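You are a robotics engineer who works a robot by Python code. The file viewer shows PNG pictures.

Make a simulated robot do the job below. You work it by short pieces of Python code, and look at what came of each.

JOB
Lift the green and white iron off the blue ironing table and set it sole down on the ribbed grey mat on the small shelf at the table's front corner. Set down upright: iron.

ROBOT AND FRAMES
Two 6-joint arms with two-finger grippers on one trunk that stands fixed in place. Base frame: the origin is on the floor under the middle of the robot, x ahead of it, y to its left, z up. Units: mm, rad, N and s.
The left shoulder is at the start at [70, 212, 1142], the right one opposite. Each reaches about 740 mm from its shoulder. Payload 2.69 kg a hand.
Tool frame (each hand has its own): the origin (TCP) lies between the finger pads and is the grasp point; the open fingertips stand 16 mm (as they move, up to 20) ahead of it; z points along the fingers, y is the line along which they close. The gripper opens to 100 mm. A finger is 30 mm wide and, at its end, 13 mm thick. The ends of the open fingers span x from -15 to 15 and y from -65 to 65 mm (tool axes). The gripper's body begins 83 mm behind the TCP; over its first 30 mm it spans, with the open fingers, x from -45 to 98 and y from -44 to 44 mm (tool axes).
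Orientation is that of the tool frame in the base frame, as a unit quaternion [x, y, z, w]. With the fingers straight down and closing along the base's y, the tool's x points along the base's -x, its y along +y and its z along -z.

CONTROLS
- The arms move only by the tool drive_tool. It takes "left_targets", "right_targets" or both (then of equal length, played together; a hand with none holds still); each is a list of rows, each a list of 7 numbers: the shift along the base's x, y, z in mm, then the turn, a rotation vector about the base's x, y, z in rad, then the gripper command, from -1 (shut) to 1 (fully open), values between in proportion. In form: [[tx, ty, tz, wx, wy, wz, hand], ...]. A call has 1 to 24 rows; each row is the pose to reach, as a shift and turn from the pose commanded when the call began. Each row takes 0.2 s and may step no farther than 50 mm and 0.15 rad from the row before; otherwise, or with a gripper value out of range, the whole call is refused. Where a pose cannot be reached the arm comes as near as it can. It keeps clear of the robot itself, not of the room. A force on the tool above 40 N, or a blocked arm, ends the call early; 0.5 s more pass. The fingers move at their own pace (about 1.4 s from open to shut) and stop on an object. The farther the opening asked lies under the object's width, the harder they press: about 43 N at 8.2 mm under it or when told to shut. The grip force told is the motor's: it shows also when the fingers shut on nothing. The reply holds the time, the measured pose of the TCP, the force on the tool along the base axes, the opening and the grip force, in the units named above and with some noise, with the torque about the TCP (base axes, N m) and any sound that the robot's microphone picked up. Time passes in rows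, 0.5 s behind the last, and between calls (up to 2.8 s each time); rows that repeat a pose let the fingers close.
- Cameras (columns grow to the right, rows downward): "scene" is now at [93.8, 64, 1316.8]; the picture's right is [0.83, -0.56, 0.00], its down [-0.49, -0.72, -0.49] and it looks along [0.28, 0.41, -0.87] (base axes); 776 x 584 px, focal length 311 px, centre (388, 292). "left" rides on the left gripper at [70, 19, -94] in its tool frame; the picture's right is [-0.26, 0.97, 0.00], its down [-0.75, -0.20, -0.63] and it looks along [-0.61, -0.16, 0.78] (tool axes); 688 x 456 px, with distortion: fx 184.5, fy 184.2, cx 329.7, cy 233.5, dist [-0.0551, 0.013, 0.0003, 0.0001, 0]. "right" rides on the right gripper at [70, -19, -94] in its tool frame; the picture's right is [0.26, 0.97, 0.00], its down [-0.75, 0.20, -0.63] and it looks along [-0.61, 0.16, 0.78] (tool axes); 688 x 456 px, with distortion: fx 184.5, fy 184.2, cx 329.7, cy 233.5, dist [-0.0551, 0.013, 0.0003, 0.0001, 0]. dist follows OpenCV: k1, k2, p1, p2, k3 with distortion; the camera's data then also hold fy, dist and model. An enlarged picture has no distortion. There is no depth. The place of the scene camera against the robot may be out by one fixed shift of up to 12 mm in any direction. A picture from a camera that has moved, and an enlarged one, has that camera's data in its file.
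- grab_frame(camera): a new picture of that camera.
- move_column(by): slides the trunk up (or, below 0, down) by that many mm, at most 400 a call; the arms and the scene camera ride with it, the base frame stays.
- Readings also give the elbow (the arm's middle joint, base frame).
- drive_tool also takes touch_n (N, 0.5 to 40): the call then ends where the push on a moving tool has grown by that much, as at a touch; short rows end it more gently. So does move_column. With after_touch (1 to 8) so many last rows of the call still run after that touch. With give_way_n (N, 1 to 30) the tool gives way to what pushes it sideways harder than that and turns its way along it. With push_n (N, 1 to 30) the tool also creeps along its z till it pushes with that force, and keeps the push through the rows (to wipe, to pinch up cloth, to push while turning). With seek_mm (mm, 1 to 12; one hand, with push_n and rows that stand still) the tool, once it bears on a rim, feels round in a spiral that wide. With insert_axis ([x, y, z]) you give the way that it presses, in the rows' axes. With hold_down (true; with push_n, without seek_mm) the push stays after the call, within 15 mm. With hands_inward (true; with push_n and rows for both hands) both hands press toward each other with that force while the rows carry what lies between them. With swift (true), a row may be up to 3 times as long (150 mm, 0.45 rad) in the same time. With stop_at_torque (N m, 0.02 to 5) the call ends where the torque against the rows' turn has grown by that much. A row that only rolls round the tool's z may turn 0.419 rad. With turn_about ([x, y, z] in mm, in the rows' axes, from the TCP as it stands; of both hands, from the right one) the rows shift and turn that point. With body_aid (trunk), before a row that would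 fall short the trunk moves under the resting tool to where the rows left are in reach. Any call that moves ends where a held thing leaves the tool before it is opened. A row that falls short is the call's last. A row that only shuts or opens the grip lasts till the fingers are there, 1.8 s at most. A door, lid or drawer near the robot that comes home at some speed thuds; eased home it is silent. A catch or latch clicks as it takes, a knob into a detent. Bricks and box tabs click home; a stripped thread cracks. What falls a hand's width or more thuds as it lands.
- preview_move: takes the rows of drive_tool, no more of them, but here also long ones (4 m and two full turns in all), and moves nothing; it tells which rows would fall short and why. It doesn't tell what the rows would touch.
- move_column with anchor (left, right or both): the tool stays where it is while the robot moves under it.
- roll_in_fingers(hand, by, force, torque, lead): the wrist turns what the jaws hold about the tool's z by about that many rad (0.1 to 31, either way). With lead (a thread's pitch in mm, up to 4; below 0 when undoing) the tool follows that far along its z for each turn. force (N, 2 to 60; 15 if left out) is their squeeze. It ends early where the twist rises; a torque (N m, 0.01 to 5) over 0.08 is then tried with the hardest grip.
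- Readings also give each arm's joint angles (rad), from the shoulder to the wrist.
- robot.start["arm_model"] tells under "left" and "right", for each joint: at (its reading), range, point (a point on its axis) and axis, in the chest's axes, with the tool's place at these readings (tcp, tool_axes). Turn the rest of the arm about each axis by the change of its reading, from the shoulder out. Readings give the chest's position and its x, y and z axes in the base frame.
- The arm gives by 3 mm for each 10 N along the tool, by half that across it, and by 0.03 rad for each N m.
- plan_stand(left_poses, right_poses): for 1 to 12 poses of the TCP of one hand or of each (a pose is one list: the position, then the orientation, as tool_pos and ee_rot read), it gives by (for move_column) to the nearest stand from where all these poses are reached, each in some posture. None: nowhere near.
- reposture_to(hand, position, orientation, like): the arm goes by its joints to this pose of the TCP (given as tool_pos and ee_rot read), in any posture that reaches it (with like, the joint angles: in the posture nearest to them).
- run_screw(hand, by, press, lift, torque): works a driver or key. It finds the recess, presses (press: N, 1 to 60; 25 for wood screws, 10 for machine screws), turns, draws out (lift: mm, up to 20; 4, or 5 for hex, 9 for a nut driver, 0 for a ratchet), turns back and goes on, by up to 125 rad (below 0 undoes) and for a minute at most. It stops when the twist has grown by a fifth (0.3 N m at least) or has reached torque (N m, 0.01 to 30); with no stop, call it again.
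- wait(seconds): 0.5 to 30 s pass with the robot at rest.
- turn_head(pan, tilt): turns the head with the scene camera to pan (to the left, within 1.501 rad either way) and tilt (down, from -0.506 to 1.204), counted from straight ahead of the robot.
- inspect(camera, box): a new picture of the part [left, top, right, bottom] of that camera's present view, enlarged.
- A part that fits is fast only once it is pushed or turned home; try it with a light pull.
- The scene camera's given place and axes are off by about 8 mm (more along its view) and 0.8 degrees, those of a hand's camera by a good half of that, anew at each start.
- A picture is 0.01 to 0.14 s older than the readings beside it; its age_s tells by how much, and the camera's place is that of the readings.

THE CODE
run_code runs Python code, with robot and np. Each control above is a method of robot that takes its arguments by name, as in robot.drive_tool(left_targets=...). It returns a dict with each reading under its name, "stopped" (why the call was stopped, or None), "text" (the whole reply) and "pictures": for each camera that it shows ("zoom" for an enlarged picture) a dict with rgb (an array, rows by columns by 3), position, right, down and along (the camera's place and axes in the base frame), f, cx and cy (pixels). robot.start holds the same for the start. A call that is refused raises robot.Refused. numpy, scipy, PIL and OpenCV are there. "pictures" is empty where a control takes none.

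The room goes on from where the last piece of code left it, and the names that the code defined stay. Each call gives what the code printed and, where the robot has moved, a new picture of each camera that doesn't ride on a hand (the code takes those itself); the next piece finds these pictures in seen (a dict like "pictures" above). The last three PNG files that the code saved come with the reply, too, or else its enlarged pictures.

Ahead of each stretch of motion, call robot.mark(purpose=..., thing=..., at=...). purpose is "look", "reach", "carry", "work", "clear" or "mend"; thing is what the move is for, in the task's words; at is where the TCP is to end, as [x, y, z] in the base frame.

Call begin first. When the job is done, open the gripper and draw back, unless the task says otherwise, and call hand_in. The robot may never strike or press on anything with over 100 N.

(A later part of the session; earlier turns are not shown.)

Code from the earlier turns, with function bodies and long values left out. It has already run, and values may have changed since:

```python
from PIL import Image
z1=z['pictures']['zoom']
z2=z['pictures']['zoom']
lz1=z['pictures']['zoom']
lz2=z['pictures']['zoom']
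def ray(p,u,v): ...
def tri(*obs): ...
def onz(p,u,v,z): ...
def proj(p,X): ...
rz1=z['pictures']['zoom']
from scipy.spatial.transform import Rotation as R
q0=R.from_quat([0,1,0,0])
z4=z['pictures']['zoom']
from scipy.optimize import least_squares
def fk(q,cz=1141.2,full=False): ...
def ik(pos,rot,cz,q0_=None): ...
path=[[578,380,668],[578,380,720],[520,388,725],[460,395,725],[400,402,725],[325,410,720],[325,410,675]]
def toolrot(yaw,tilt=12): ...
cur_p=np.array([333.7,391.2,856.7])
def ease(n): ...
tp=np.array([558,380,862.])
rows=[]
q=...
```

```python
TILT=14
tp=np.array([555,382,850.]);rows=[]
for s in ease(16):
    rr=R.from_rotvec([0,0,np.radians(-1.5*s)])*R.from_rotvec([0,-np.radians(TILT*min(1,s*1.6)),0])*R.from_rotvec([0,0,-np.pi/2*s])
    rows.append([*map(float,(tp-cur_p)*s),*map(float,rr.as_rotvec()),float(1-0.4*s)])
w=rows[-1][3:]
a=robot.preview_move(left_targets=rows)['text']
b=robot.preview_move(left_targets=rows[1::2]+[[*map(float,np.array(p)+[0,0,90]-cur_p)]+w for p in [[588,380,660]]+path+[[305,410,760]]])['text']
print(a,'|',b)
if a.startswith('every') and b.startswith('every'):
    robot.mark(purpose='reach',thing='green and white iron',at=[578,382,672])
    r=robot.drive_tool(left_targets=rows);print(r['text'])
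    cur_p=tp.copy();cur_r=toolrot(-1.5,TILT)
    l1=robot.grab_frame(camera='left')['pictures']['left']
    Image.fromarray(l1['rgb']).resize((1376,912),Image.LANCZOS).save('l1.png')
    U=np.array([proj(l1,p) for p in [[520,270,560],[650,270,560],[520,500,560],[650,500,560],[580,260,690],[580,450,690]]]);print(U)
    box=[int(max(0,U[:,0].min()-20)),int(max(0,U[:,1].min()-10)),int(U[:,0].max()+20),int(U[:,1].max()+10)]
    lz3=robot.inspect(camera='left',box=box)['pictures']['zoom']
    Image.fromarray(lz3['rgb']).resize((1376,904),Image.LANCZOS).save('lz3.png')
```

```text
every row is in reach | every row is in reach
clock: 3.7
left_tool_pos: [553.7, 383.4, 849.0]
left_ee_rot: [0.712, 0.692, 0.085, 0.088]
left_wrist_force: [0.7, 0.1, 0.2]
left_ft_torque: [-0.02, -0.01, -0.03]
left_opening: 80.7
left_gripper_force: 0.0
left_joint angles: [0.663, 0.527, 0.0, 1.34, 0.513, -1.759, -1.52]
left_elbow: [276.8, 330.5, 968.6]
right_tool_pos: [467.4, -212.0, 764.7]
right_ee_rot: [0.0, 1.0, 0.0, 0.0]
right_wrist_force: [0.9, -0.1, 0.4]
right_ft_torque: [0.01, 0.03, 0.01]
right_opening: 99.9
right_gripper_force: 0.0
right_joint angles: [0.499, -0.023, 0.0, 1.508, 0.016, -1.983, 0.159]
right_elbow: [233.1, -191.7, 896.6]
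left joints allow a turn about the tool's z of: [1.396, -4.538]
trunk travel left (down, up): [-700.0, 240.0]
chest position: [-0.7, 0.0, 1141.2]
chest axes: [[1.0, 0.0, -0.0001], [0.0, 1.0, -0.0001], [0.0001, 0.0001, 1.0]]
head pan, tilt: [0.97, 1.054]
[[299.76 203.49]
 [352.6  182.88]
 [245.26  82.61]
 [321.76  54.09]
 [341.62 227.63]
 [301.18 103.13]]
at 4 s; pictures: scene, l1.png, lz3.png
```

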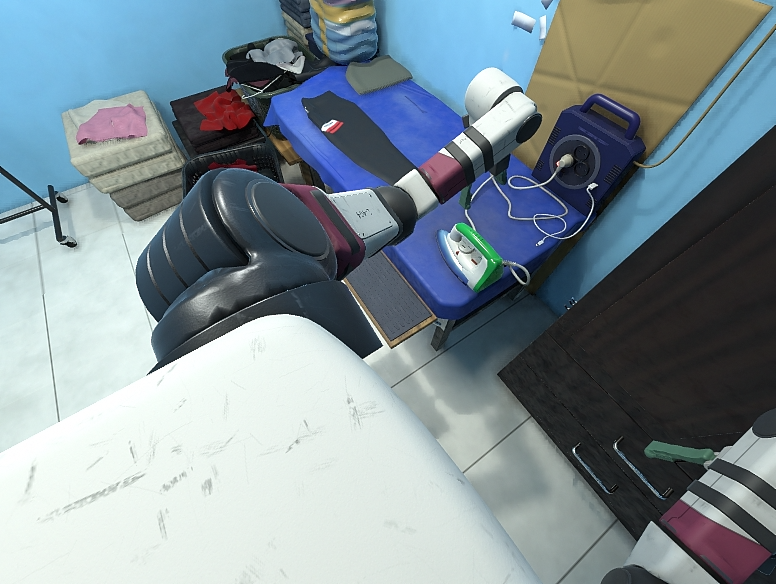

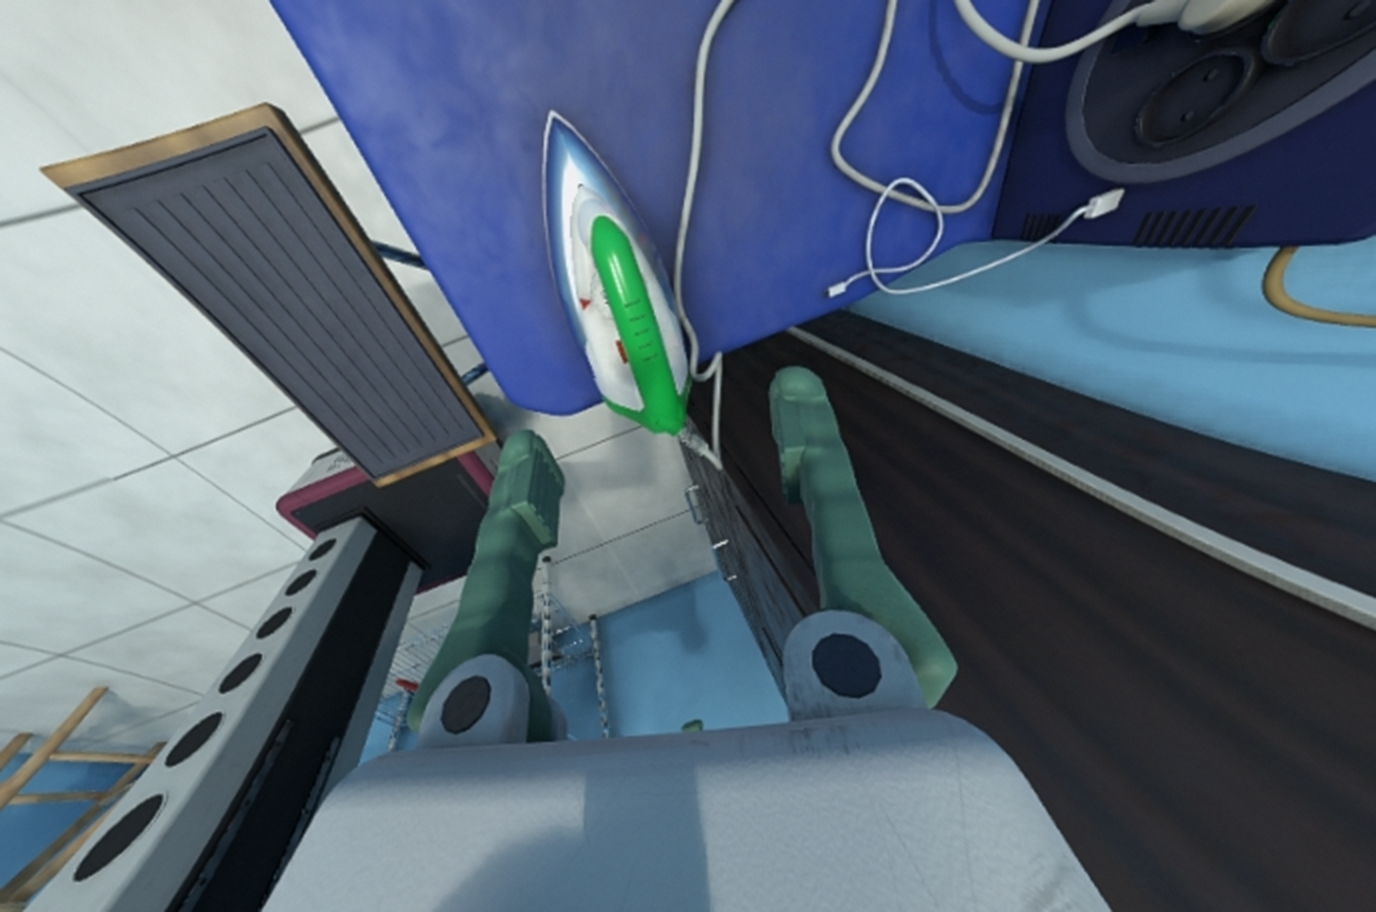

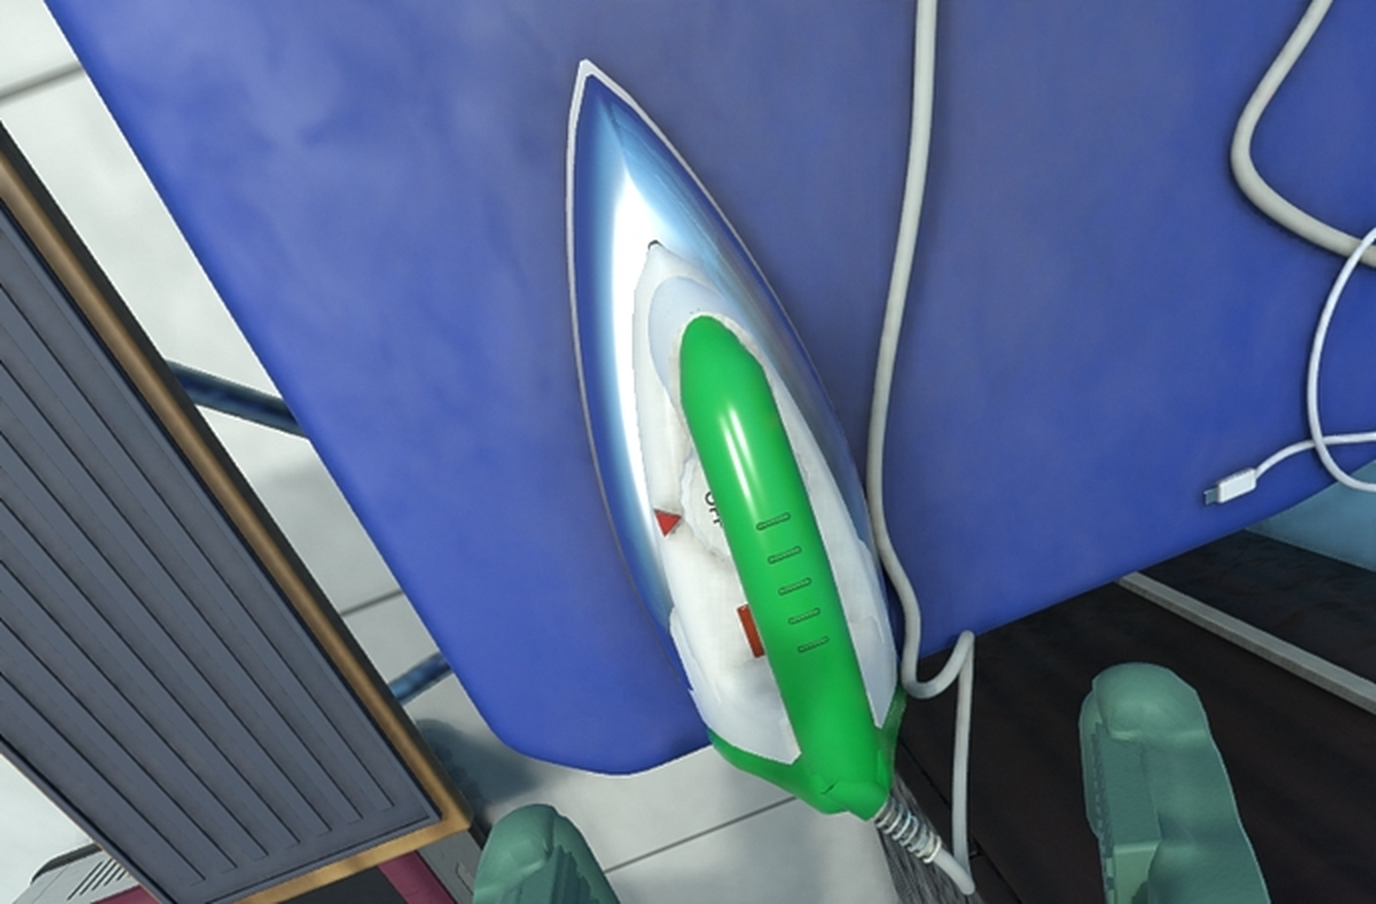

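```python
def h(u,v): return ((u+.5)/2-.5,(v+.5)/2-.5)
OB={
'matA':[('s',z2,137,158),('l',lz2,560,64),('l',l1,*h(66,189))],
'matB':[('s',z2,297,73),('l',lz2,549,316),('l',l1,*h(268,124))],
'matC':[('s',z2,523,354),('l',lz2,198,407),('l',lz3,*h(442,819))],
'matD':[('s',z2,351,462),('l',lz2,120,211),('l',l1,*h(376,479))],
'rib0a':[('s',z2,171,162),('l',lz2,531,118)],
'rib0b':[('s',z2,362,429),('l',lz2,155,238)],
'rib6a':[('s',z2,288,101),('l',lz2,527,293)],
'rib6b':[('s',z2,486,351),('l',lz2,208,379),('l',lz3,*h(386,809))],
'tip':[('s',z4,*h(172,256)),('l',lz1,*h(1111,252)),('l',lz3,*h(585,62))],
'arrowtip':[('s',z4,*h(494,538)),('l',lz1,*h(706,389)),('l',lz3,*h(682,520)),('r',rz1,471,192)],
'lamp':[('s',z4,*h(697,685)),('l',lz1,*h(544,444))],
'OFF':[('s',z4,*h(554,477)),('l',lz1,*h(718,446)),('l',lz3,*h(716,508)),('r',rz1,446,225)],
'usb':[('s',z1,645,247),('l',lz1,*h(592,780)),('l',lz3,*h(1211,496))],
'g1n':[('s',z4,*h(636,264)),('l',lz1,*h(758,615)),('l',lz3,*h(758,527))],
'g3n':[('s',z4,*h(708,327)),('l',lz1,*h(682,632)),('l',lz3,*h(780,592))],
'g5n':[('s',z4,*h(778,398)),('l',lz1,*h(607,644)),('l',lz3,*h(799,650))],
'g1f':[('s',z4,*h(676,242)),('l',lz3,*h(789,516))],
'g5f':[('s',z4,*h(818,376)),('l',lz3,*h(828,640))],
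'cord0':[('s',z4,*h(1088,688)),('l',lz1,*h(337,685)),('l',lz3,*h(884,810)),('r',rz1,368,284)],
'cord1':[('s',z4,*h(1268,720)),('l',lz1,*h(268,752)),('l',lz3,*h(932,850)),('r',rz1,305,303)],
'bodytip':[('l',lz1,*h(970,346)),('l',lz3,*h(650,246)),('s',z4,*h(328,314))],
'solerear':[('s',z4,*h(590,1012)),('l',lz1,*h(424,258))],
}
def corr(p,x):
    M=np.array([p['right'],p['down'],p['along']]).T
    M2=M@R.from_rotvec(x[3:6]).as_matrix();q=dict(p)
    q['position']=p['position']+M@x[:3];q['right'],q['down'],q['along']=M2.T
    return q
def BA(OB):
    names=list(OB);X0=np.array([tri(*[o[1:] for o in OB[n]])[0] for n in names])
    ci={'s':0,'l':1,'r':2}
    sig=np.r_[[7,7,9],[.009]*3,[3,3,4],[.005]*3,[3,3,4],[.005]*3]
    pre=[]
    for j,n in enumerate(names):
        for c,p,u,v in OB[n]:
            M=np.array([p['right'],p['down'],p['along']]).T
            pre.append((j,ci[c],p['position'],M,M.T@ray(p,u,v)[1],0.001 if c=='s' else (0.004 if 'dist' in p else 0.002)))
    def f(x):
        X=x[18:].reshape(-1,3);res=[x[:18]/sig];Rs=[R.from_rotvec(x[6*k+3:6*k+6]).as_matrix() for k in range(3)]
        for j,k,o,M,d,s in pre:
            e=X[j]-o-M@x[6*k:6*k+3];res.append((e/np.linalg.norm(e)-M@Rs[k]@d)/s)
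        return np.concatenate(res)
    s=least_squares(f,np.r_[np.zeros(18),X0.ravel()],x_scale='jac',loss='soft_l1')
    C={c:s.x[6*k:6*k+6] for c,k in ci.items()}
    for c in C: print(c,C[c][:3],np.degrees(C[c][3:]))
    print('rms',np.sqrt(np.mean(s.fun[18:]**2)))
    P=dict(zip(names,s.x[18:].reshape(-1,3)))
    for n,x0 in zip(names,X0): print(n,P[n],x0)
    return C,P
C,P=BA(OB)
c3=corr(lz3,C['l'])
zt=P['g3n'][2]
for a,b in (((700,470),(793,440)),((735,570),(822,540)),((775,680),(858,655))):
    A=onz(c3,*h(*a),zt-13);B=onz(c3,*h(*b),zt-13);print(A,B,(A+B)/2)
```

```text
s [ 0.15 -0.91  3.05] [ 0.09 -0.16 -0.41]
l [-0.46  1.13 -2.36] [0.13 0.03 0.1 ]
r [-0.96  0.72  6.22] [-0.02 -0.32  0.1 ]
rms 0.5545271560997985
matA [262.19 560.54 571.63] [263.44 558.61 571.47]
matB [394.49 561.18 570.21] [395.58 559.29 569.32]
matC [392.21 294.72 569.18] [393.05 292.82 566.27]
matD [260.43 296.   568.45] [261.03 294.26 565.46]
rib0a [281.36 547.64 566.51] [282.9  546.81 563.99]
rib0b [279.05 310.66 566.4 ] [280.35 309.32 560.49]
rib6a [376.75 546.96 565.92] [379.97 547.84 559.12]
rib6b [373.53 309.88 569.47] [374.31 308.16 566.71]
tip [579.57 517.45 568.68] [580.88 515.49 566.51]
arrowtip [553.47 390.87 622.57] [548.1  389.44 627.84]
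lamp [564.69 341.79 619.8 ] [571.34 340.1  611.26]
OFF [567.2  391.61 631.52] [564.27 389.98 635.6 ]
usb [800.75 303.26 567.02] [806.03 299.98 560.71]
g1n [573.89 394.29 688.74] [575.88 392.56 685.62]
g3n [573.79 374.45 690.06] [575.85 372.64 686.84]
g5n [573.61 354.68 689.75] [575.69 352.77 686.41]
g1f [583.78 394.04 688.81] [585.61 391.34 685.38]
g5f [583.64 354.23 689.65] [585.44 351.3  685.79]
cord0 [583.02 277.66 679.97] [580.65 277.61 682.55]
cord1 [599.86 252.93 684.74] [597.18 252.52 687.29]
bodytip [577.58 467.43 599.8 ] [579.17 465.71 597.07]
solerear [528.3  314.11 566.12] [533.86 312.02 557.32]
[563.91 412.32 677.06] [593.22 410.81 677.06] [578.57 411.57 677.06]
[563.45 382.06 677.06] [593.11 380.92 677.06] [578.28 381.49 677.06]
[563.34 342.82 677.06] [593.86 340.21 677.06] [578.6  341.52 677.06]
at 4 s; pictures: none, as the robot has not moved
```

```python
def onx(p,u,v,x):
    o,d=ray(p,u,v);return o+d*(x-o[0])/d[0]
c1=corr(lz1,C['l'])
print('seam',onx(c1,*h(680,553),564),'under',onx(c1,*h(680,537),567))
def mkrows(pts,rot_end,grip):
    n=len(pts);dr=(rot_end*cur_r.inv()).as_rotvec();E=ease(n)
    g=grip if hasattr(grip,'__len__') else [grip]*n
    return [[*map(float,np.array(p)-cur_p),*map(float,dr*E[i]),float(g[i])] for i,p in enumerate(pts)]
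def brief(r):
    print('\n'.join(l for l in r['text'].split('\n') if not l.startswith(('right','chest axes','head','trunk'))))
robot.mark(purpose='reach',thing='green and white iron',at=[579,380,672])
r=robot.move_column(by=-90);brief(r)
cur_p=cur_p+[0,0,-90]
off=np.array(r['left_tool_pos'])-cur_p;print(off)
if r['stopped'] is None and np.linalg.norm(off)<5:
    G=np.array([579.3,380,672.])-off
    pts=[cur_p+(G-cur_p)*s for s in ease(8)]
    rows=mkrows(pts,toolrot(-0.2,TILT),np.linspace(.55,.3,8))
    a=robot.preview_move(left_targets=rows)['text'];print(a)
    if a.startswith('every'):
        r=robot.drive_tool(left_targets=rows);brief(r)
        cur_p=G.copy();cur_r=toolrot(-0.2,TILT)
l2=robot.grab_frame(camera='left')['pictures']['left']
Image.fromarray(l2['rgb']).resize((1376,912),Image.LANCZOS).save('l2.png')
sc=robot.grab_frame(camera='scene')['pictures']['scene'];u,v=proj(sc,[579,390,640])
z5=robot.inspect(camera='scene',box=[int(u-70),int(v-55),int(u+70),int(v+55)])['pictures']['zoom']
Image.fromarray(z5['rgb']).save('z5.png')
```

```text
seam [564.   377.46 672.16] under [567.   377.62 663.72]
clock: 5.4
left_tool_pos: [553.7, 381.9, 760.3]
left_ee_rot: [0.712, 0.691, 0.086, 0.089]
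left_wrist_force: [0.1, 0.2, -0.3]
left_ft_torque: [0.0, -0.02, -0.01]
left_opening: 80.7
left_gripper_force: 0.1
left_joint angles: [0.663, 0.527, 0.0, 1.344, 0.513, -1.761, -1.517]
left_elbow: [278.0, 332.8, 880.8]
chest position: [-0.5, -0.3, 1051.2]
[-1.3 -0.1  0.3]
every row is in reach
clock: 7.4
left_tool_pos: [579.9, 382.2, 672.2]
left_ee_rot: [0.703, 0.701, 0.085, 0.085]
left_wrist_force: [0.5, 0.7, -0.9]
left_ft_torque: [0.02, 0.0, -0.02]
left_opening: 64.7
left_gripper_force: 0.1
left_joint angles: [0.756, 0.417, 0.0, 0.836, 0.4, -1.375, -1.642]
left_elbow: [301.8, 296.6, 886.3]
left joints allow a turn about the tool's z of: [1.222, -4.538]
chest position: [-0.2, -0.2, 1051.2]
at 7 s; pictures: scene, l2.png, z5.png
```

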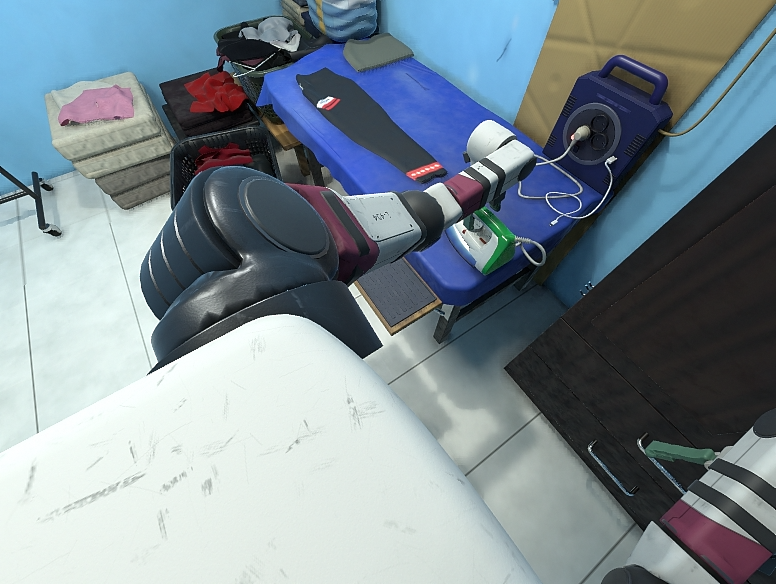

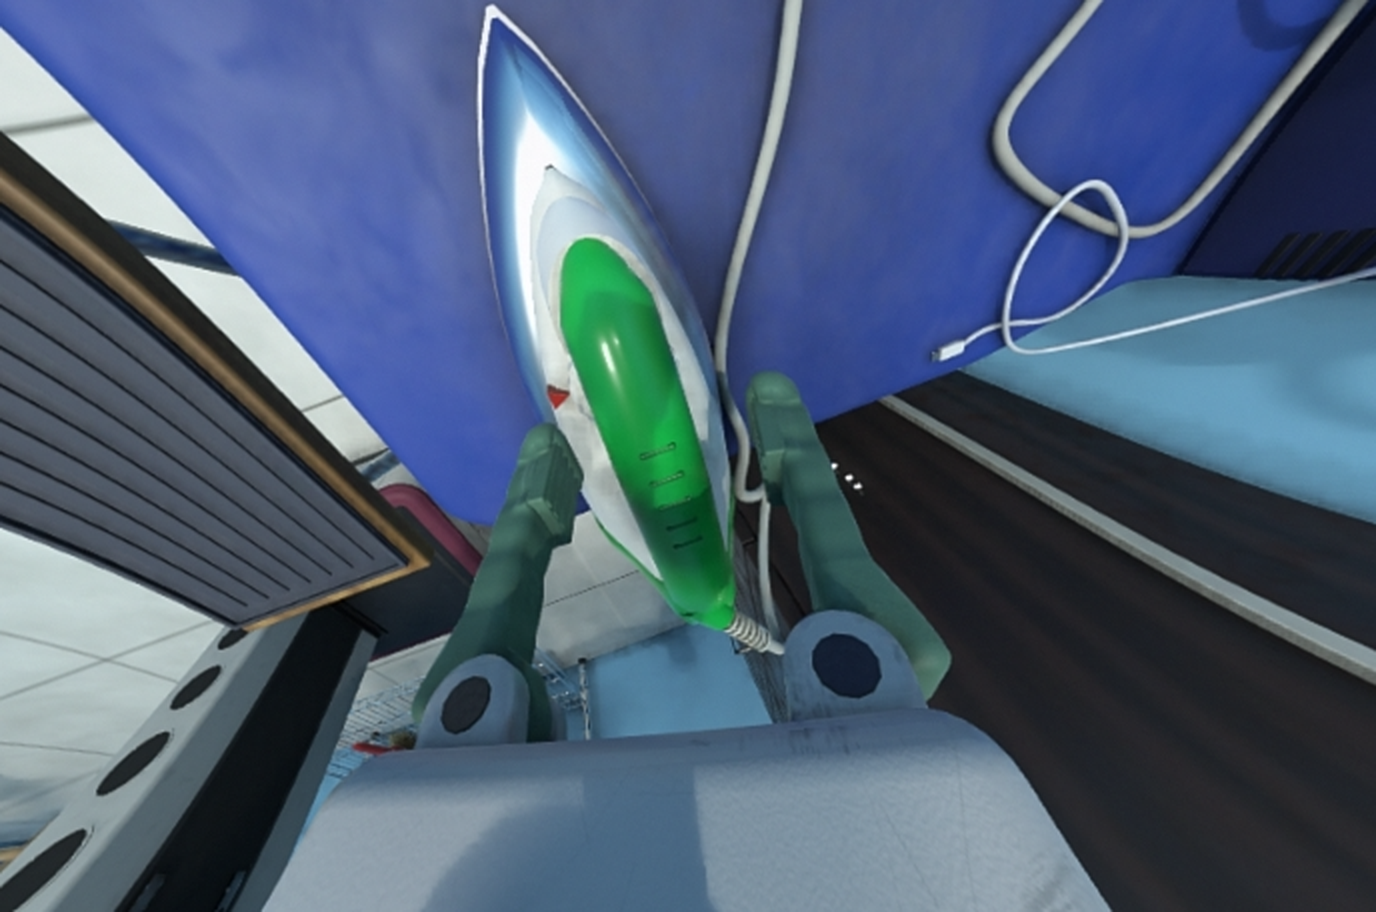

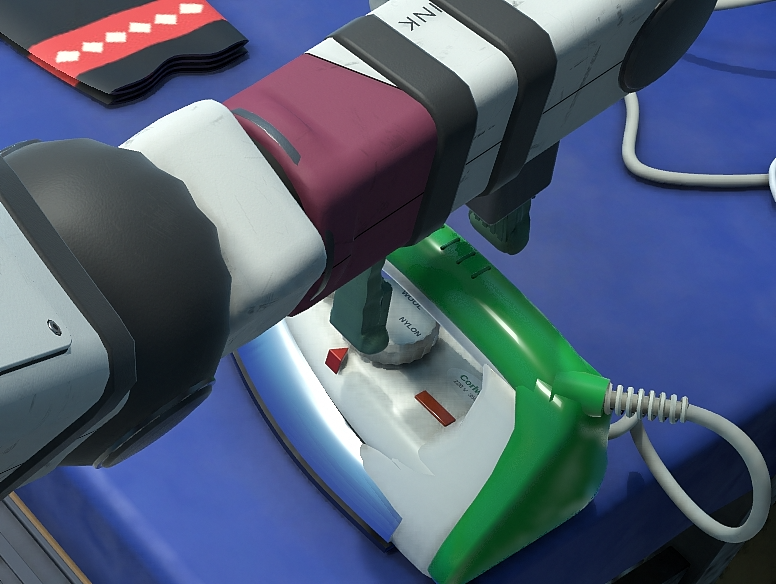

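```python
c2=corr(l2,C['l'])
for n in ('tip','g1n','g1f','g5n','g5f','arrowtip','matC','cord0'): print(n,proj(c2,P[n])*2+.5)
r=robot.drive_tool(left_targets=[[0,0,0,0,0,0,-1]]);brief(r)
rG=r
l3=robot.grab_frame(camera='left')['pictures']['left']
Image.fromarray(l3['rgb']).resize((1376,912),Image.LANCZOS).save('l3.png')
```

```text
tip [486.84   6.98]
g1n [639.12 467.62]
g1f [673.28 455.85]
g5n [673.83 557.66]
g5f [701.77 547.68]
arrowtip [566.7  402.82]
matC [406.23 569.34]
cord0 [724.08 629.45]
clock: 8.9
left_tool_pos: [579.7, 382.5, 672.1]
left_ee_rot: [0.702, 0.702, 0.084, 0.084]
left_wrist_force: [-1.2, -0.1, -0.1]
left_mean force: [-0.46, 0.0, 0.13]
left_ft_torque: [0.02, 0.05, 0.01]
left_opening: 28.1
left_gripper_force: 42.9
left_joint angles: [0.759, 0.417, 0.0, 0.827, 0.4, -1.375, -1.644]
left_elbow: [300.7, 299.2, 888.6]
left joints allow a turn about the tool's z of: [1.222, -4.538]
chest position: [-0.2, -0.2, 1051.2]
at 9 s; pictures: scene, l3.png
```

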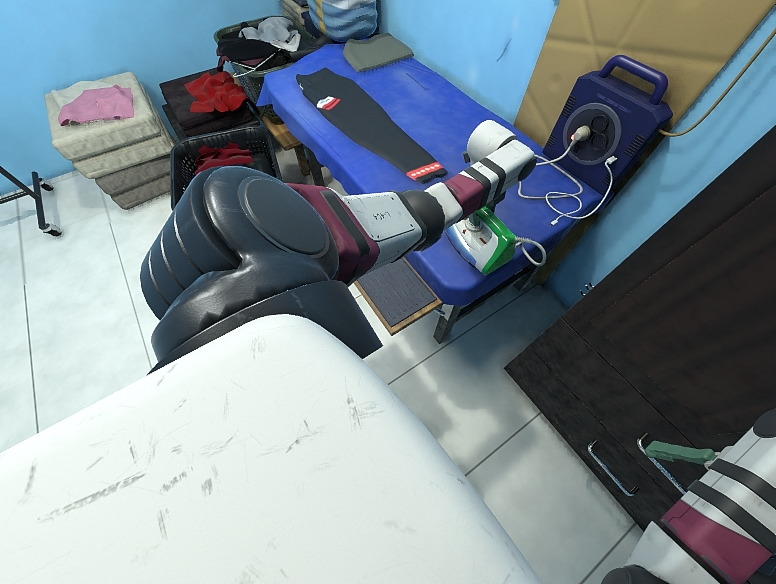

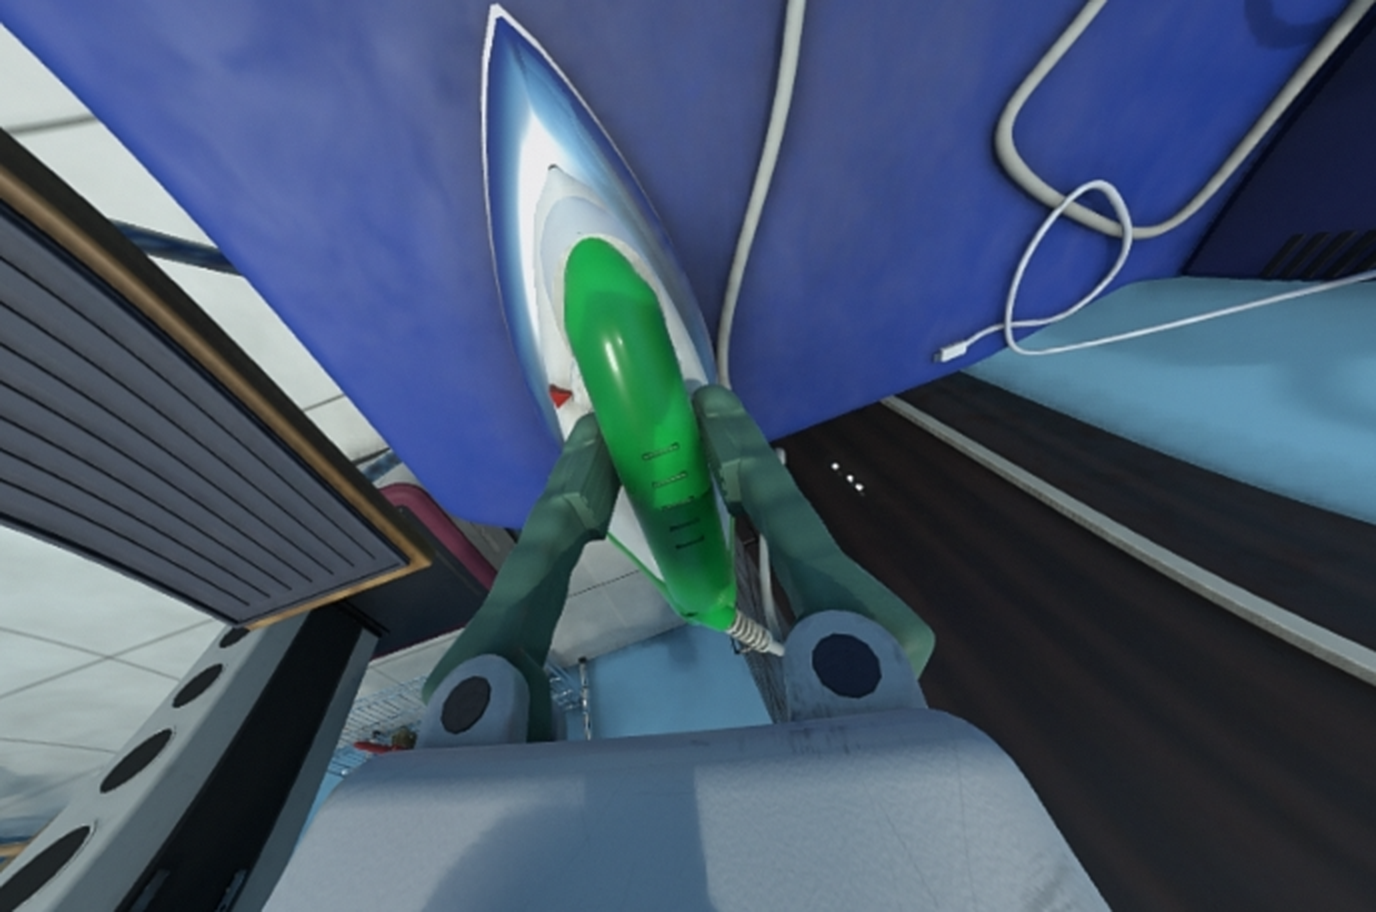

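```python
robot.mark(purpose='carry',thing='green and white iron',at=[328,410,675])
G=cur_p.copy()
pts=[G+[-14*s**3,1.5*s**3,50*s] for s in ease(6)]
r=robot.drive_tool(left_targets=mkrows(pts,cur_r,-1));brief(r)
cur_p=pts[-1].copy()
l4=robot.grab_frame(camera='left')['pictures']['left']
Image.fromarray(l4['rgb']).resize((1376,912),Image.LANCZOS).save('l4.png')
```

```text
clock: 11.3
left_tool_pos: [565.1, 382.6, 720.0]
left_ee_rot: [0.702, 0.702, 0.085, 0.083]
left_wrist_force: [-0.3, 0.5, -8.0]
left_ft_torque: [0.04, 0.0, 0.03]
left_opening: 28.1
left_gripper_force: 42.5
left_joint angles: [0.682, 0.471, 0.0, 1.171, 0.445, -1.625, -1.553]
left_elbow: [281.1, 317.8, 877.3]
left joints allow a turn about the tool's z of: [1.396, -4.538]
chest position: [1.7, 0.5, 1052.6]
at 11 s; pictures: scene, l4.png
```

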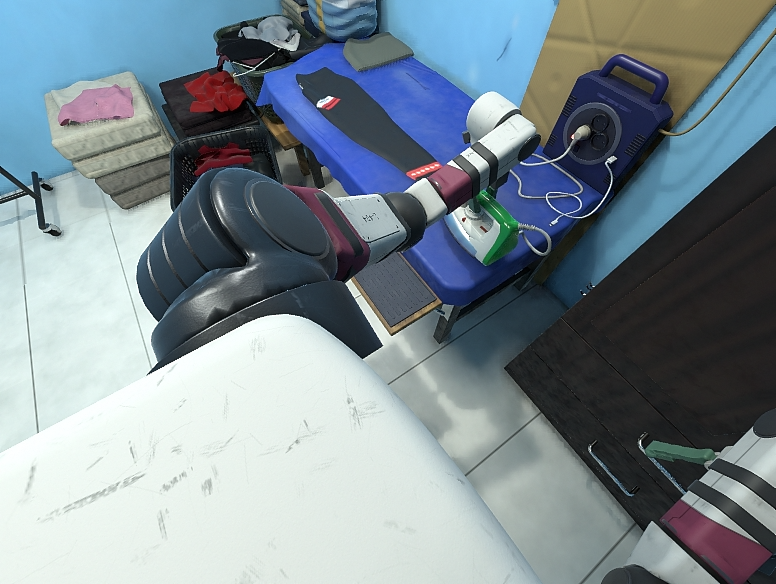

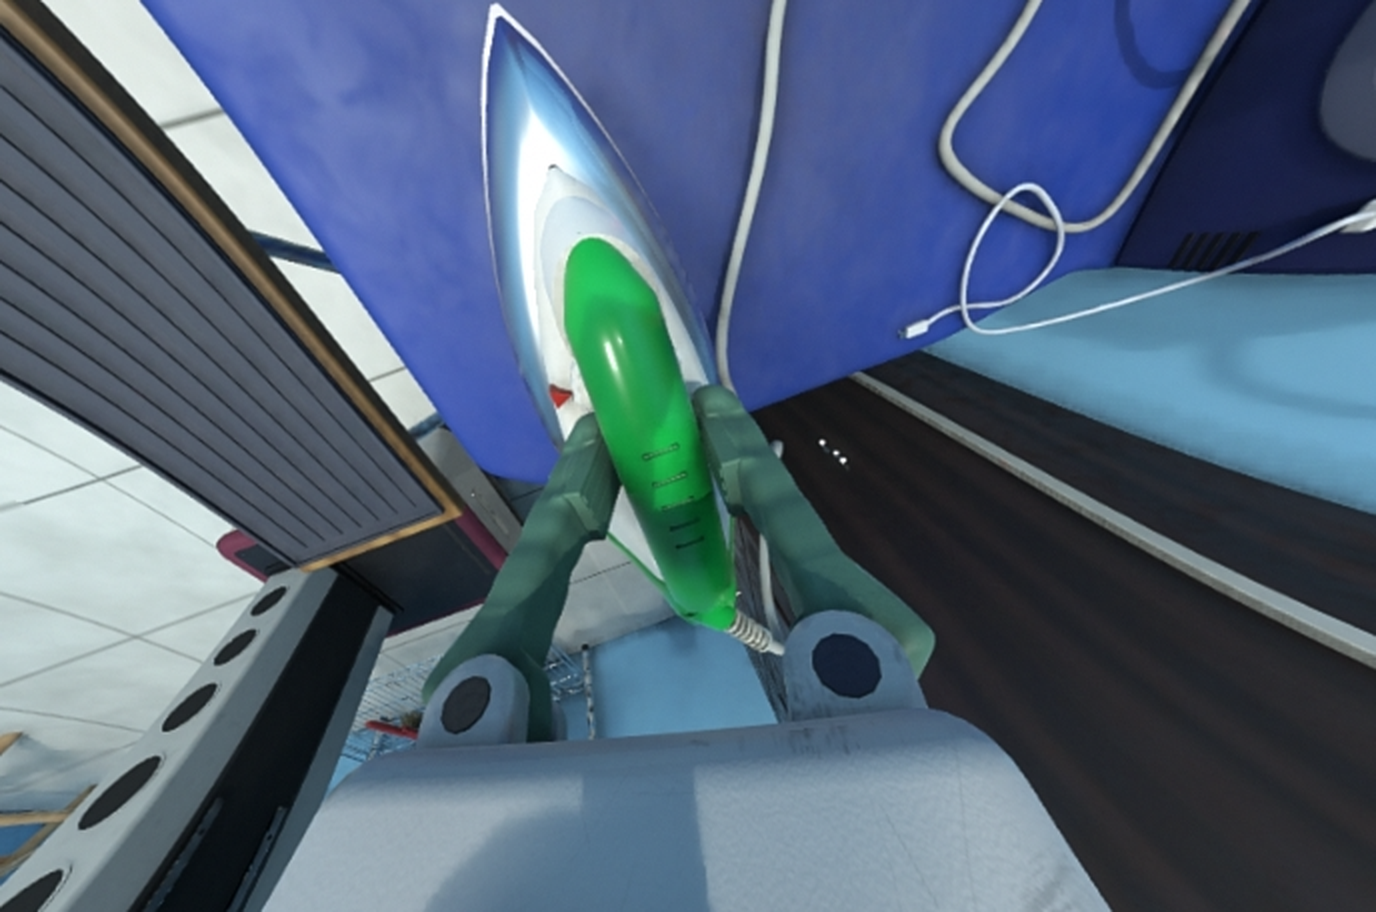

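```python
T=G+[-251.3,29.5,25]
pts=[np.array([*(cur_p+(T-cur_p)*s)[:2],cur_p[2]+(T[2]-cur_p[2])*s**5]) for s in ease(16)]
rows=mkrows(pts,toolrot(-0.4,TILT),-1)
a=robot.preview_move(left_targets=rows)['text'];print(a)
if a.startswith('every'):
    r=robot.drive_tool(left_targets=rows);brief(r);print(r['stopped'])
    cur_p=T.copy();cur_r=toolrot(-0.4,TILT)
l5=robot.grab_frame(camera='left')['pictures']['left']
Image.fromarray(l5['rgb']).resize((1376,912),Image.LANCZOS).save('l5.png')
sc=robot.grab_frame(camera='scene')['pictures']['scene'];u,v=proj(sc,[340,400,600])
z6=robot.inspect(camera='scene',box=[int(u-80),int(v-65),int(u+80),int(v+65)])['pictures']['zoom']
Image.fromarray(z6['rgb']).save('z6.png')
```

```text
every row is in reach
clock: 15.0
left_tool_pos: [328.6, 411.2, 697.9]
left_ee_rot: [0.705, 0.699, 0.085, 0.085]
left_wrist_force: [0.8, 0.2, -7.9]
left_ft_torque: [0.06, 0.03, 0.03]
left_opening: 28.1
left_gripper_force: 43.3
left_joint angles: [-0.244, 0.862, 0.0, 2.199, 0.764, -1.527, -1.185]
left_elbow: [35.6, 428.7, 867.9]
left joints allow a turn about the tool's z of: [1.745, -4.189]
chest position: [1.3, 0.7, 1052.6]
None
at 15 s; pictures: scene, l5.png, z6.png
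```

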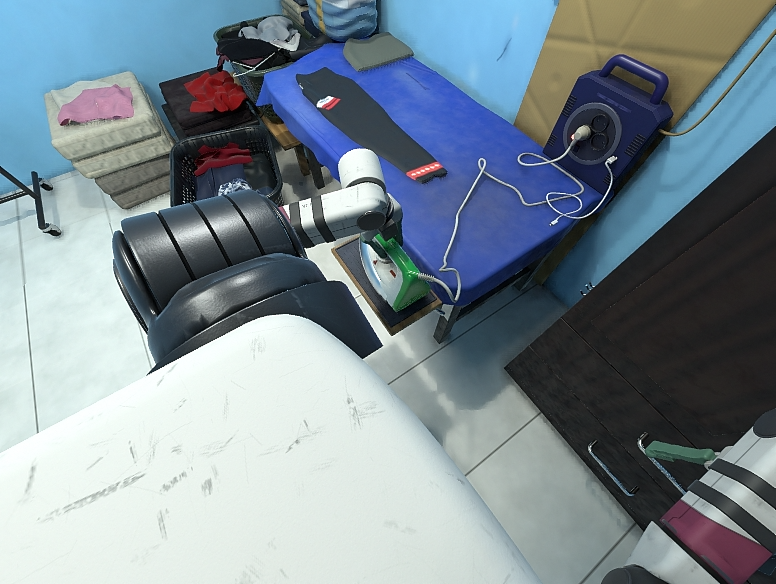

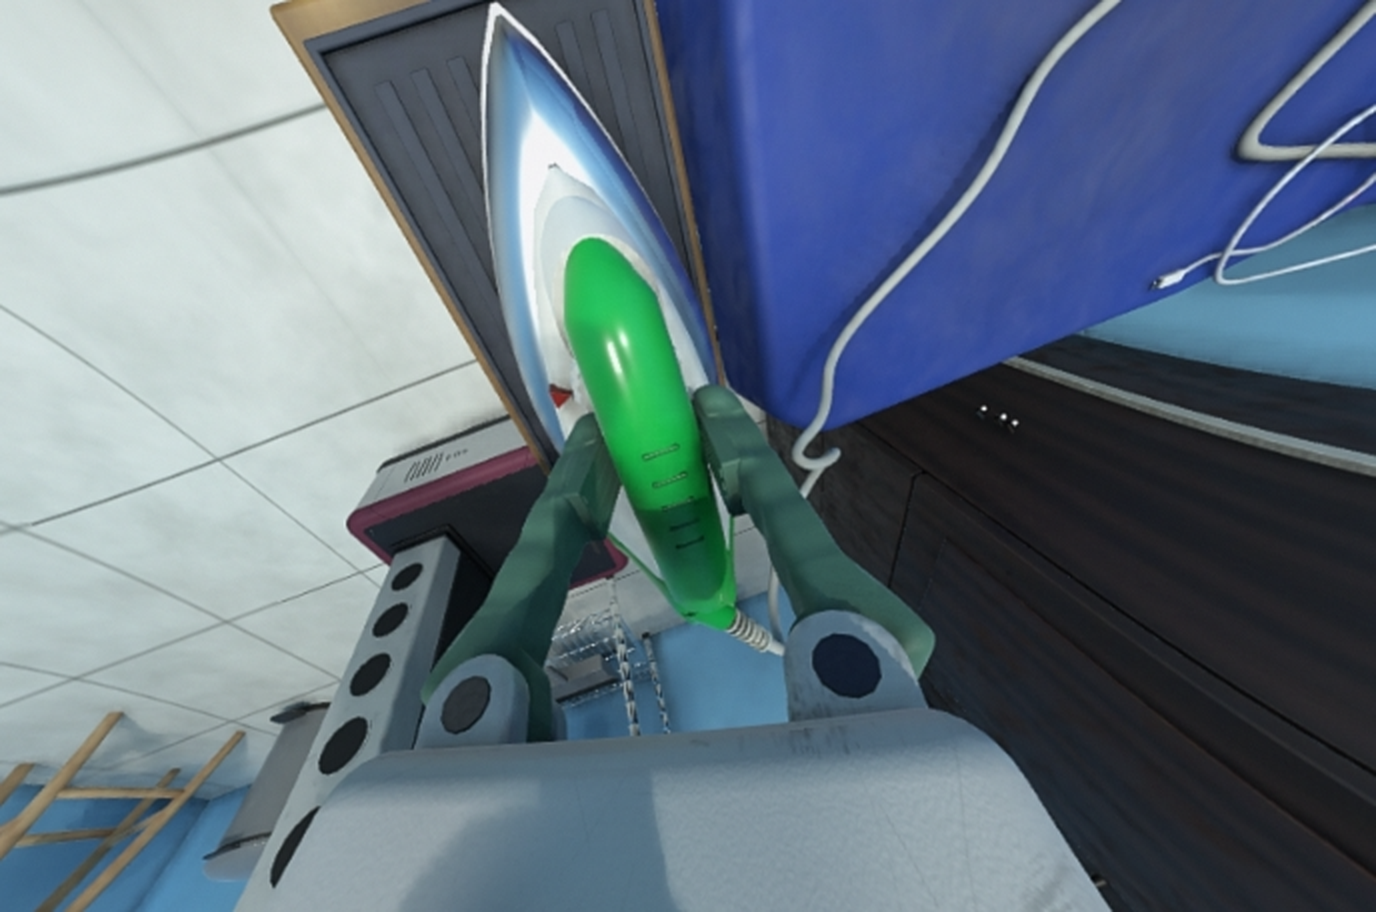

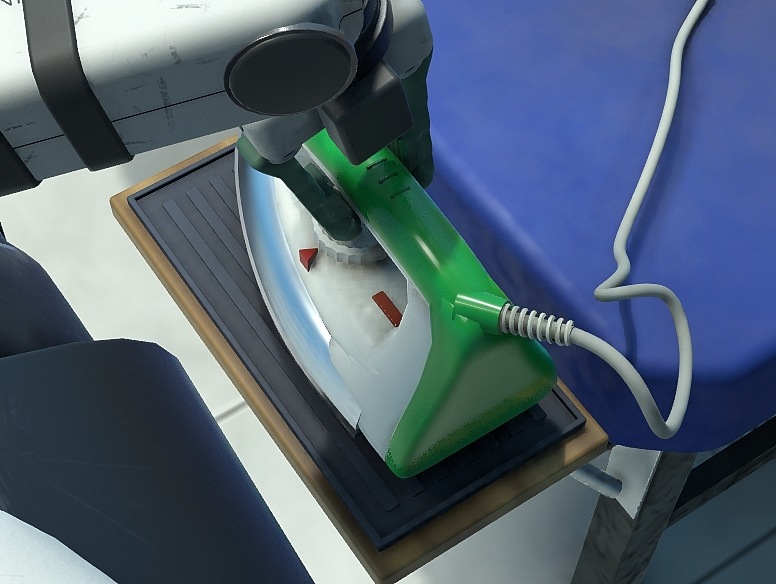

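```python
c5=corr(l5,C['l']);c6=corr(z6,C['s'])
print('matA',onz(c5,*h(303,41),570.5),tri((c5,*h(303,41)),(c6,127,197)))
for uv in ((382,83),(420,71),(457,59),(564,24),(599,13)): print('rib',onz(c5,*h(*uv),566.5))
print('matD',onz(c6,381,546,569.5),'matC',onz(c6,586,421,569.5))
d=np.array(r['left_tool_pos'])-np.array(rG['left_tool_pos'])
print('tip',onz(c5,*h(497,5),568.7+d[2]),P['tip']+d)
print('solerear',onz(c6,355,435,566+d[2]),P['solerear']+d)
print('heel',onz(c6,402,478,571+d[2]),onz(c6,555,388,571+d[2]))
```

```text
matA [258.11 560.42 570.5 ] (array([259.86, 558.3 , 574.54]), array([0.86, 0.86]))
rib [276.25 546.17 566.5 ]
rib [292.6  545.86 566.5 ]
rib [308.68 545.65 566.5 ]
rib [355.8 545.3 566.5]
rib [371.38 545.13 566.5 ]
matD [260.51 295.93 569.5 ] matC [391.53 294.56 569.5 ]
tip [330.92 546.81 594.5 ] [328.47 546.15 594.48]
solerear [278.42 346.28 591.8 ] [277.2  342.81 591.92]
heel [282.98 310.86 596.8 ] [377.99 309.24 596.8 ]
at 15 s; pictures: none, as the robot has not moved
```

```python
robot.mark(purpose='carry',thing='green and white iron',at=[325,409,674])
dz=[4,9,13,16,18.5,20.5,22,23.5,25,26.5,28,29.5,31]
rows=[[-4*min(1,z/13),-1.5*min(1,z/13),-z,0,0,0,-1] for z in dz]
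r=robot.drive_tool(left_targets=rows,touch_n=6.5);brief(r);print(r['stopped'])
l6=robot.grab_frame(camera='left')['pictures']['left']
Image.fromarray(l6['rgb']).resize((1376,912),Image.LANCZOS).save('l6.png')
z7=robot.inspect(camera='scene',box=[int(u-80),int(v-65),int(u+80),int(v+65)])['pictures']['zoom']
Image.fromarray(z7['rgb']).save('z7.png')
```

```text
clock: 17.2
left_tool_pos: [325.4, 409.6, 676.5]
left_ee_rot: [0.705, 0.699, 0.085, 0.085]
left_wrist_force: [-0.1, -0.3, -7.6]
left_ft_torque: [0.04, 0.07, 0.03]
left_opening: 28.1
left_gripper_force: 42.4
left_joint angles: [-0.248, 0.782, 0.0, 2.157, 0.7, -1.525, -1.25]
left_elbow: [29.7, 415.0, 849.1]
left joints allow a turn about the tool's z of: [1.745, -4.189]
chest position: [0.7, 1.2, 1051.0]
stopped in row 8 (left hand): the force on the tool changed by as much as was asked; the commanded pose now lies on the row's line, as far along as the tool got
stopped in row 8 (left hand): the force on the tool changed by as much as was asked; the commanded pose now lies on the row's line, as far along as the tool got
at 17 s; pictures: scene, l6.png, z7.png
```

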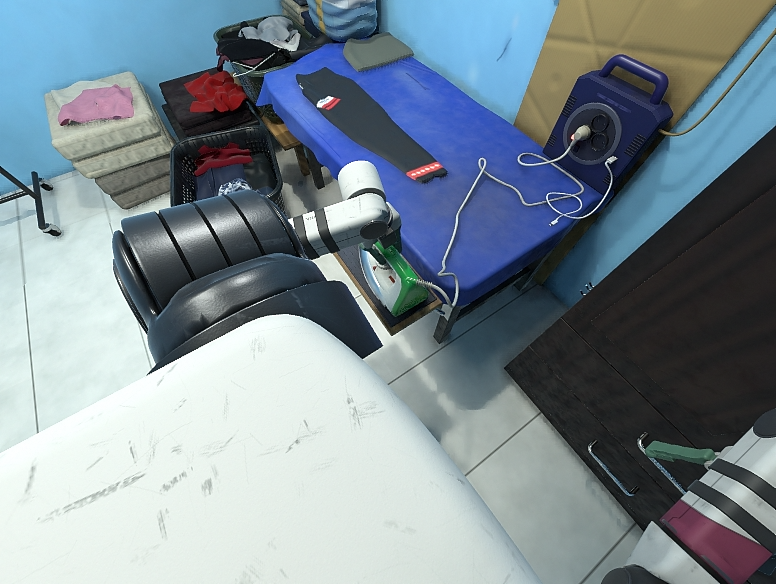

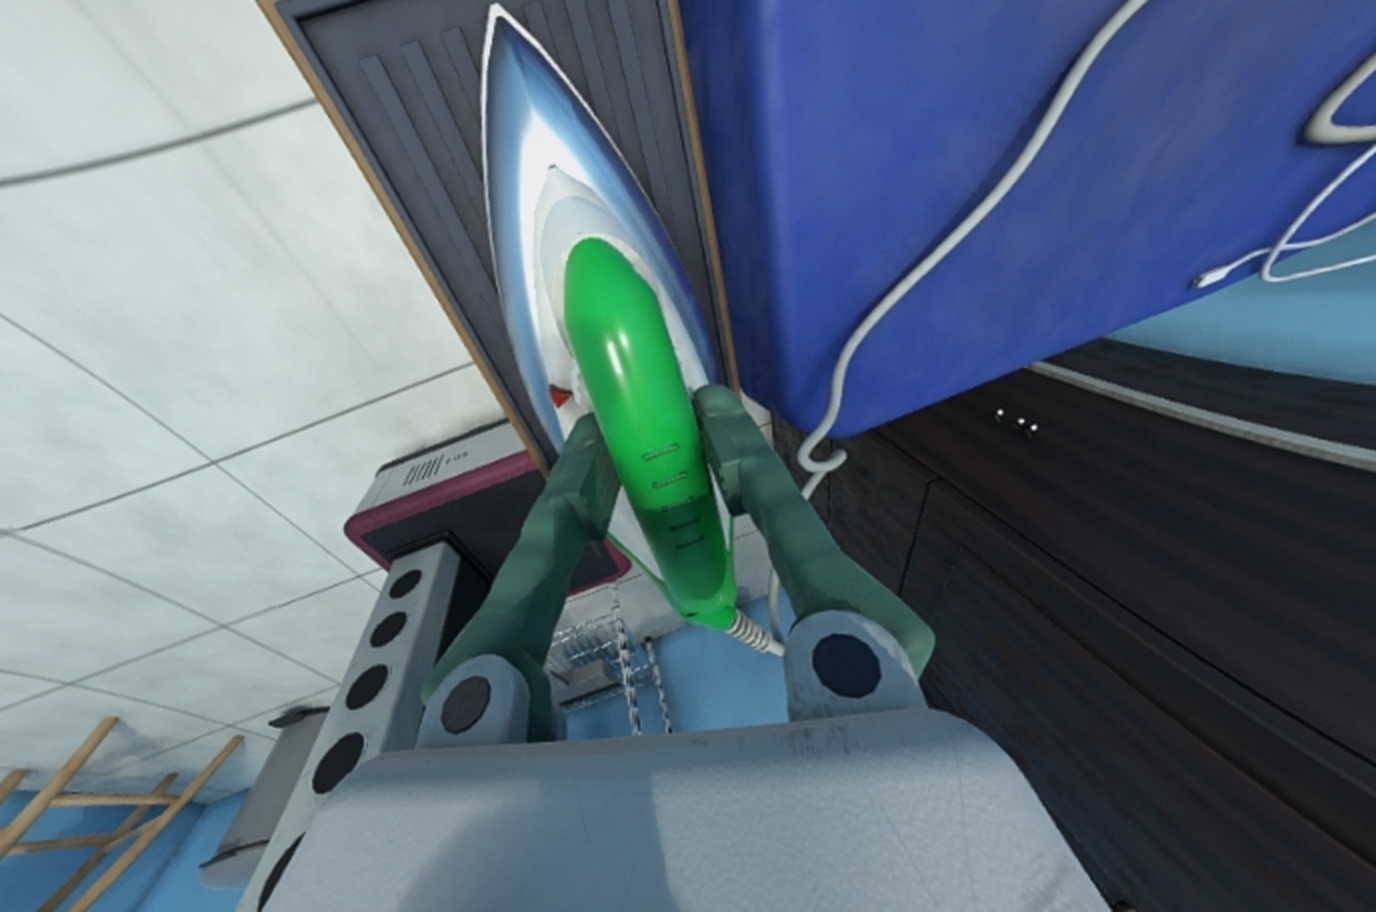

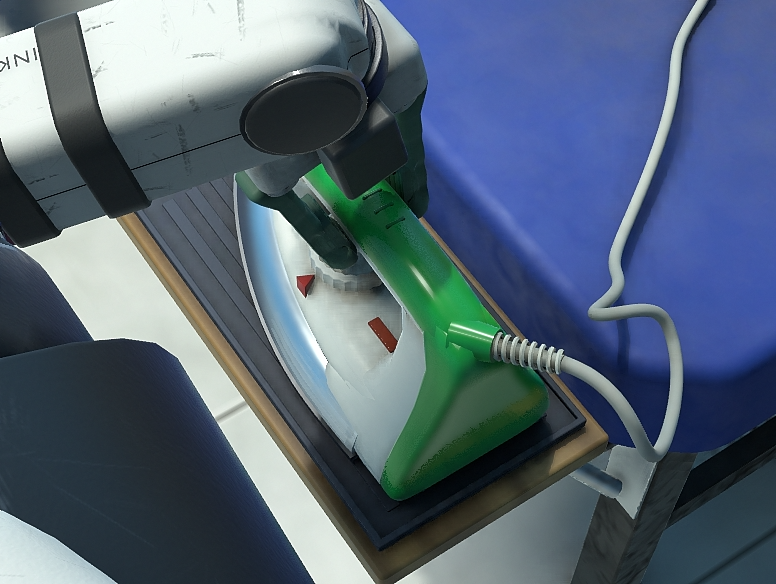

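```python
r=robot.drive_tool(left_targets=[[0,0,-1.3,0,0,0,-1],[0,0,-2.5,0,0,0,-1]]);brief(r)
if r['left_wrist_force'][2]>-3:
    p=np.array(r['left_tool_pos'])
    rows=[[0,0,0,0,0,0,0.35]]+[[float(-6*s),0,float(95*s),0,float(-0.10*s),0,float(0.35+0.65*s)] for s in ease(8)]
    a=robot.preview_move(left_targets=rows)['text'];print(a)
    if a.startswith('every'):
        robot.mark(purpose='clear',thing='green and white iron',at=[float(x) for x in p+[-6,0,95]])
        r=robot.drive_tool(left_targets=rows);brief(r)
l7=robot.grab_frame(camera='left')['pictures']['left']
Image.fromarray(l7['rgb']).resize((1376,912),Image.LANCZOS).save('l7.png')
z8=robot.inspect(camera='scene',box=[int(u-80),int(v-65),int(u+80),int(v+65)])['pictures']['zoom']
Image.fromarray(z8['rgb']).save('z8.png')
```

```text
clock: 17.6
left_tool_pos: [325.1, 409.8, 676.5]
left_ee_rot: [0.705, 0.699, 0.085, 0.086]
left_wrist_force: [1.7, 0.5, -2.2]
left_ft_torque: [0.01, 0.1, 0.13]
left_opening: 28.1
left_gripper_force: 42.6
left_joint angles: [-0.251, 0.784, 0.0, 2.155, 0.702, -1.517, -1.248]
left_elbow: [29.3, 413.7, 849.1]
left joints allow a turn about the tool's z of: [1.745, -4.189]
chest position: [0.6, 0.8, 1051.2]
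every row is in reach
clock: 21.7
left_tool_pos: [318.2, 410.0, 769.9]
left_ee_rot: [0.701, 0.693, 0.118, 0.122]
left_wrist_force: [0.6, 0.7, 0.0]
left_ft_torque: [0.01, 0.05, -0.01]
left_opening: 98.1
left_gripper_force: 0.0
left_joint angles: [-0.553, 1.497, 0.0, 2.409, 0.888, -0.997, -0.745]
left_elbow: [29.7, 498.1, 1033.1]
left joints allow a turn about the tool's z of: [2.269, -3.665]
chest position: [1.6, 0.1, 1051.7]
at 22 s; pictures: scene, l7.png, z8.png
```

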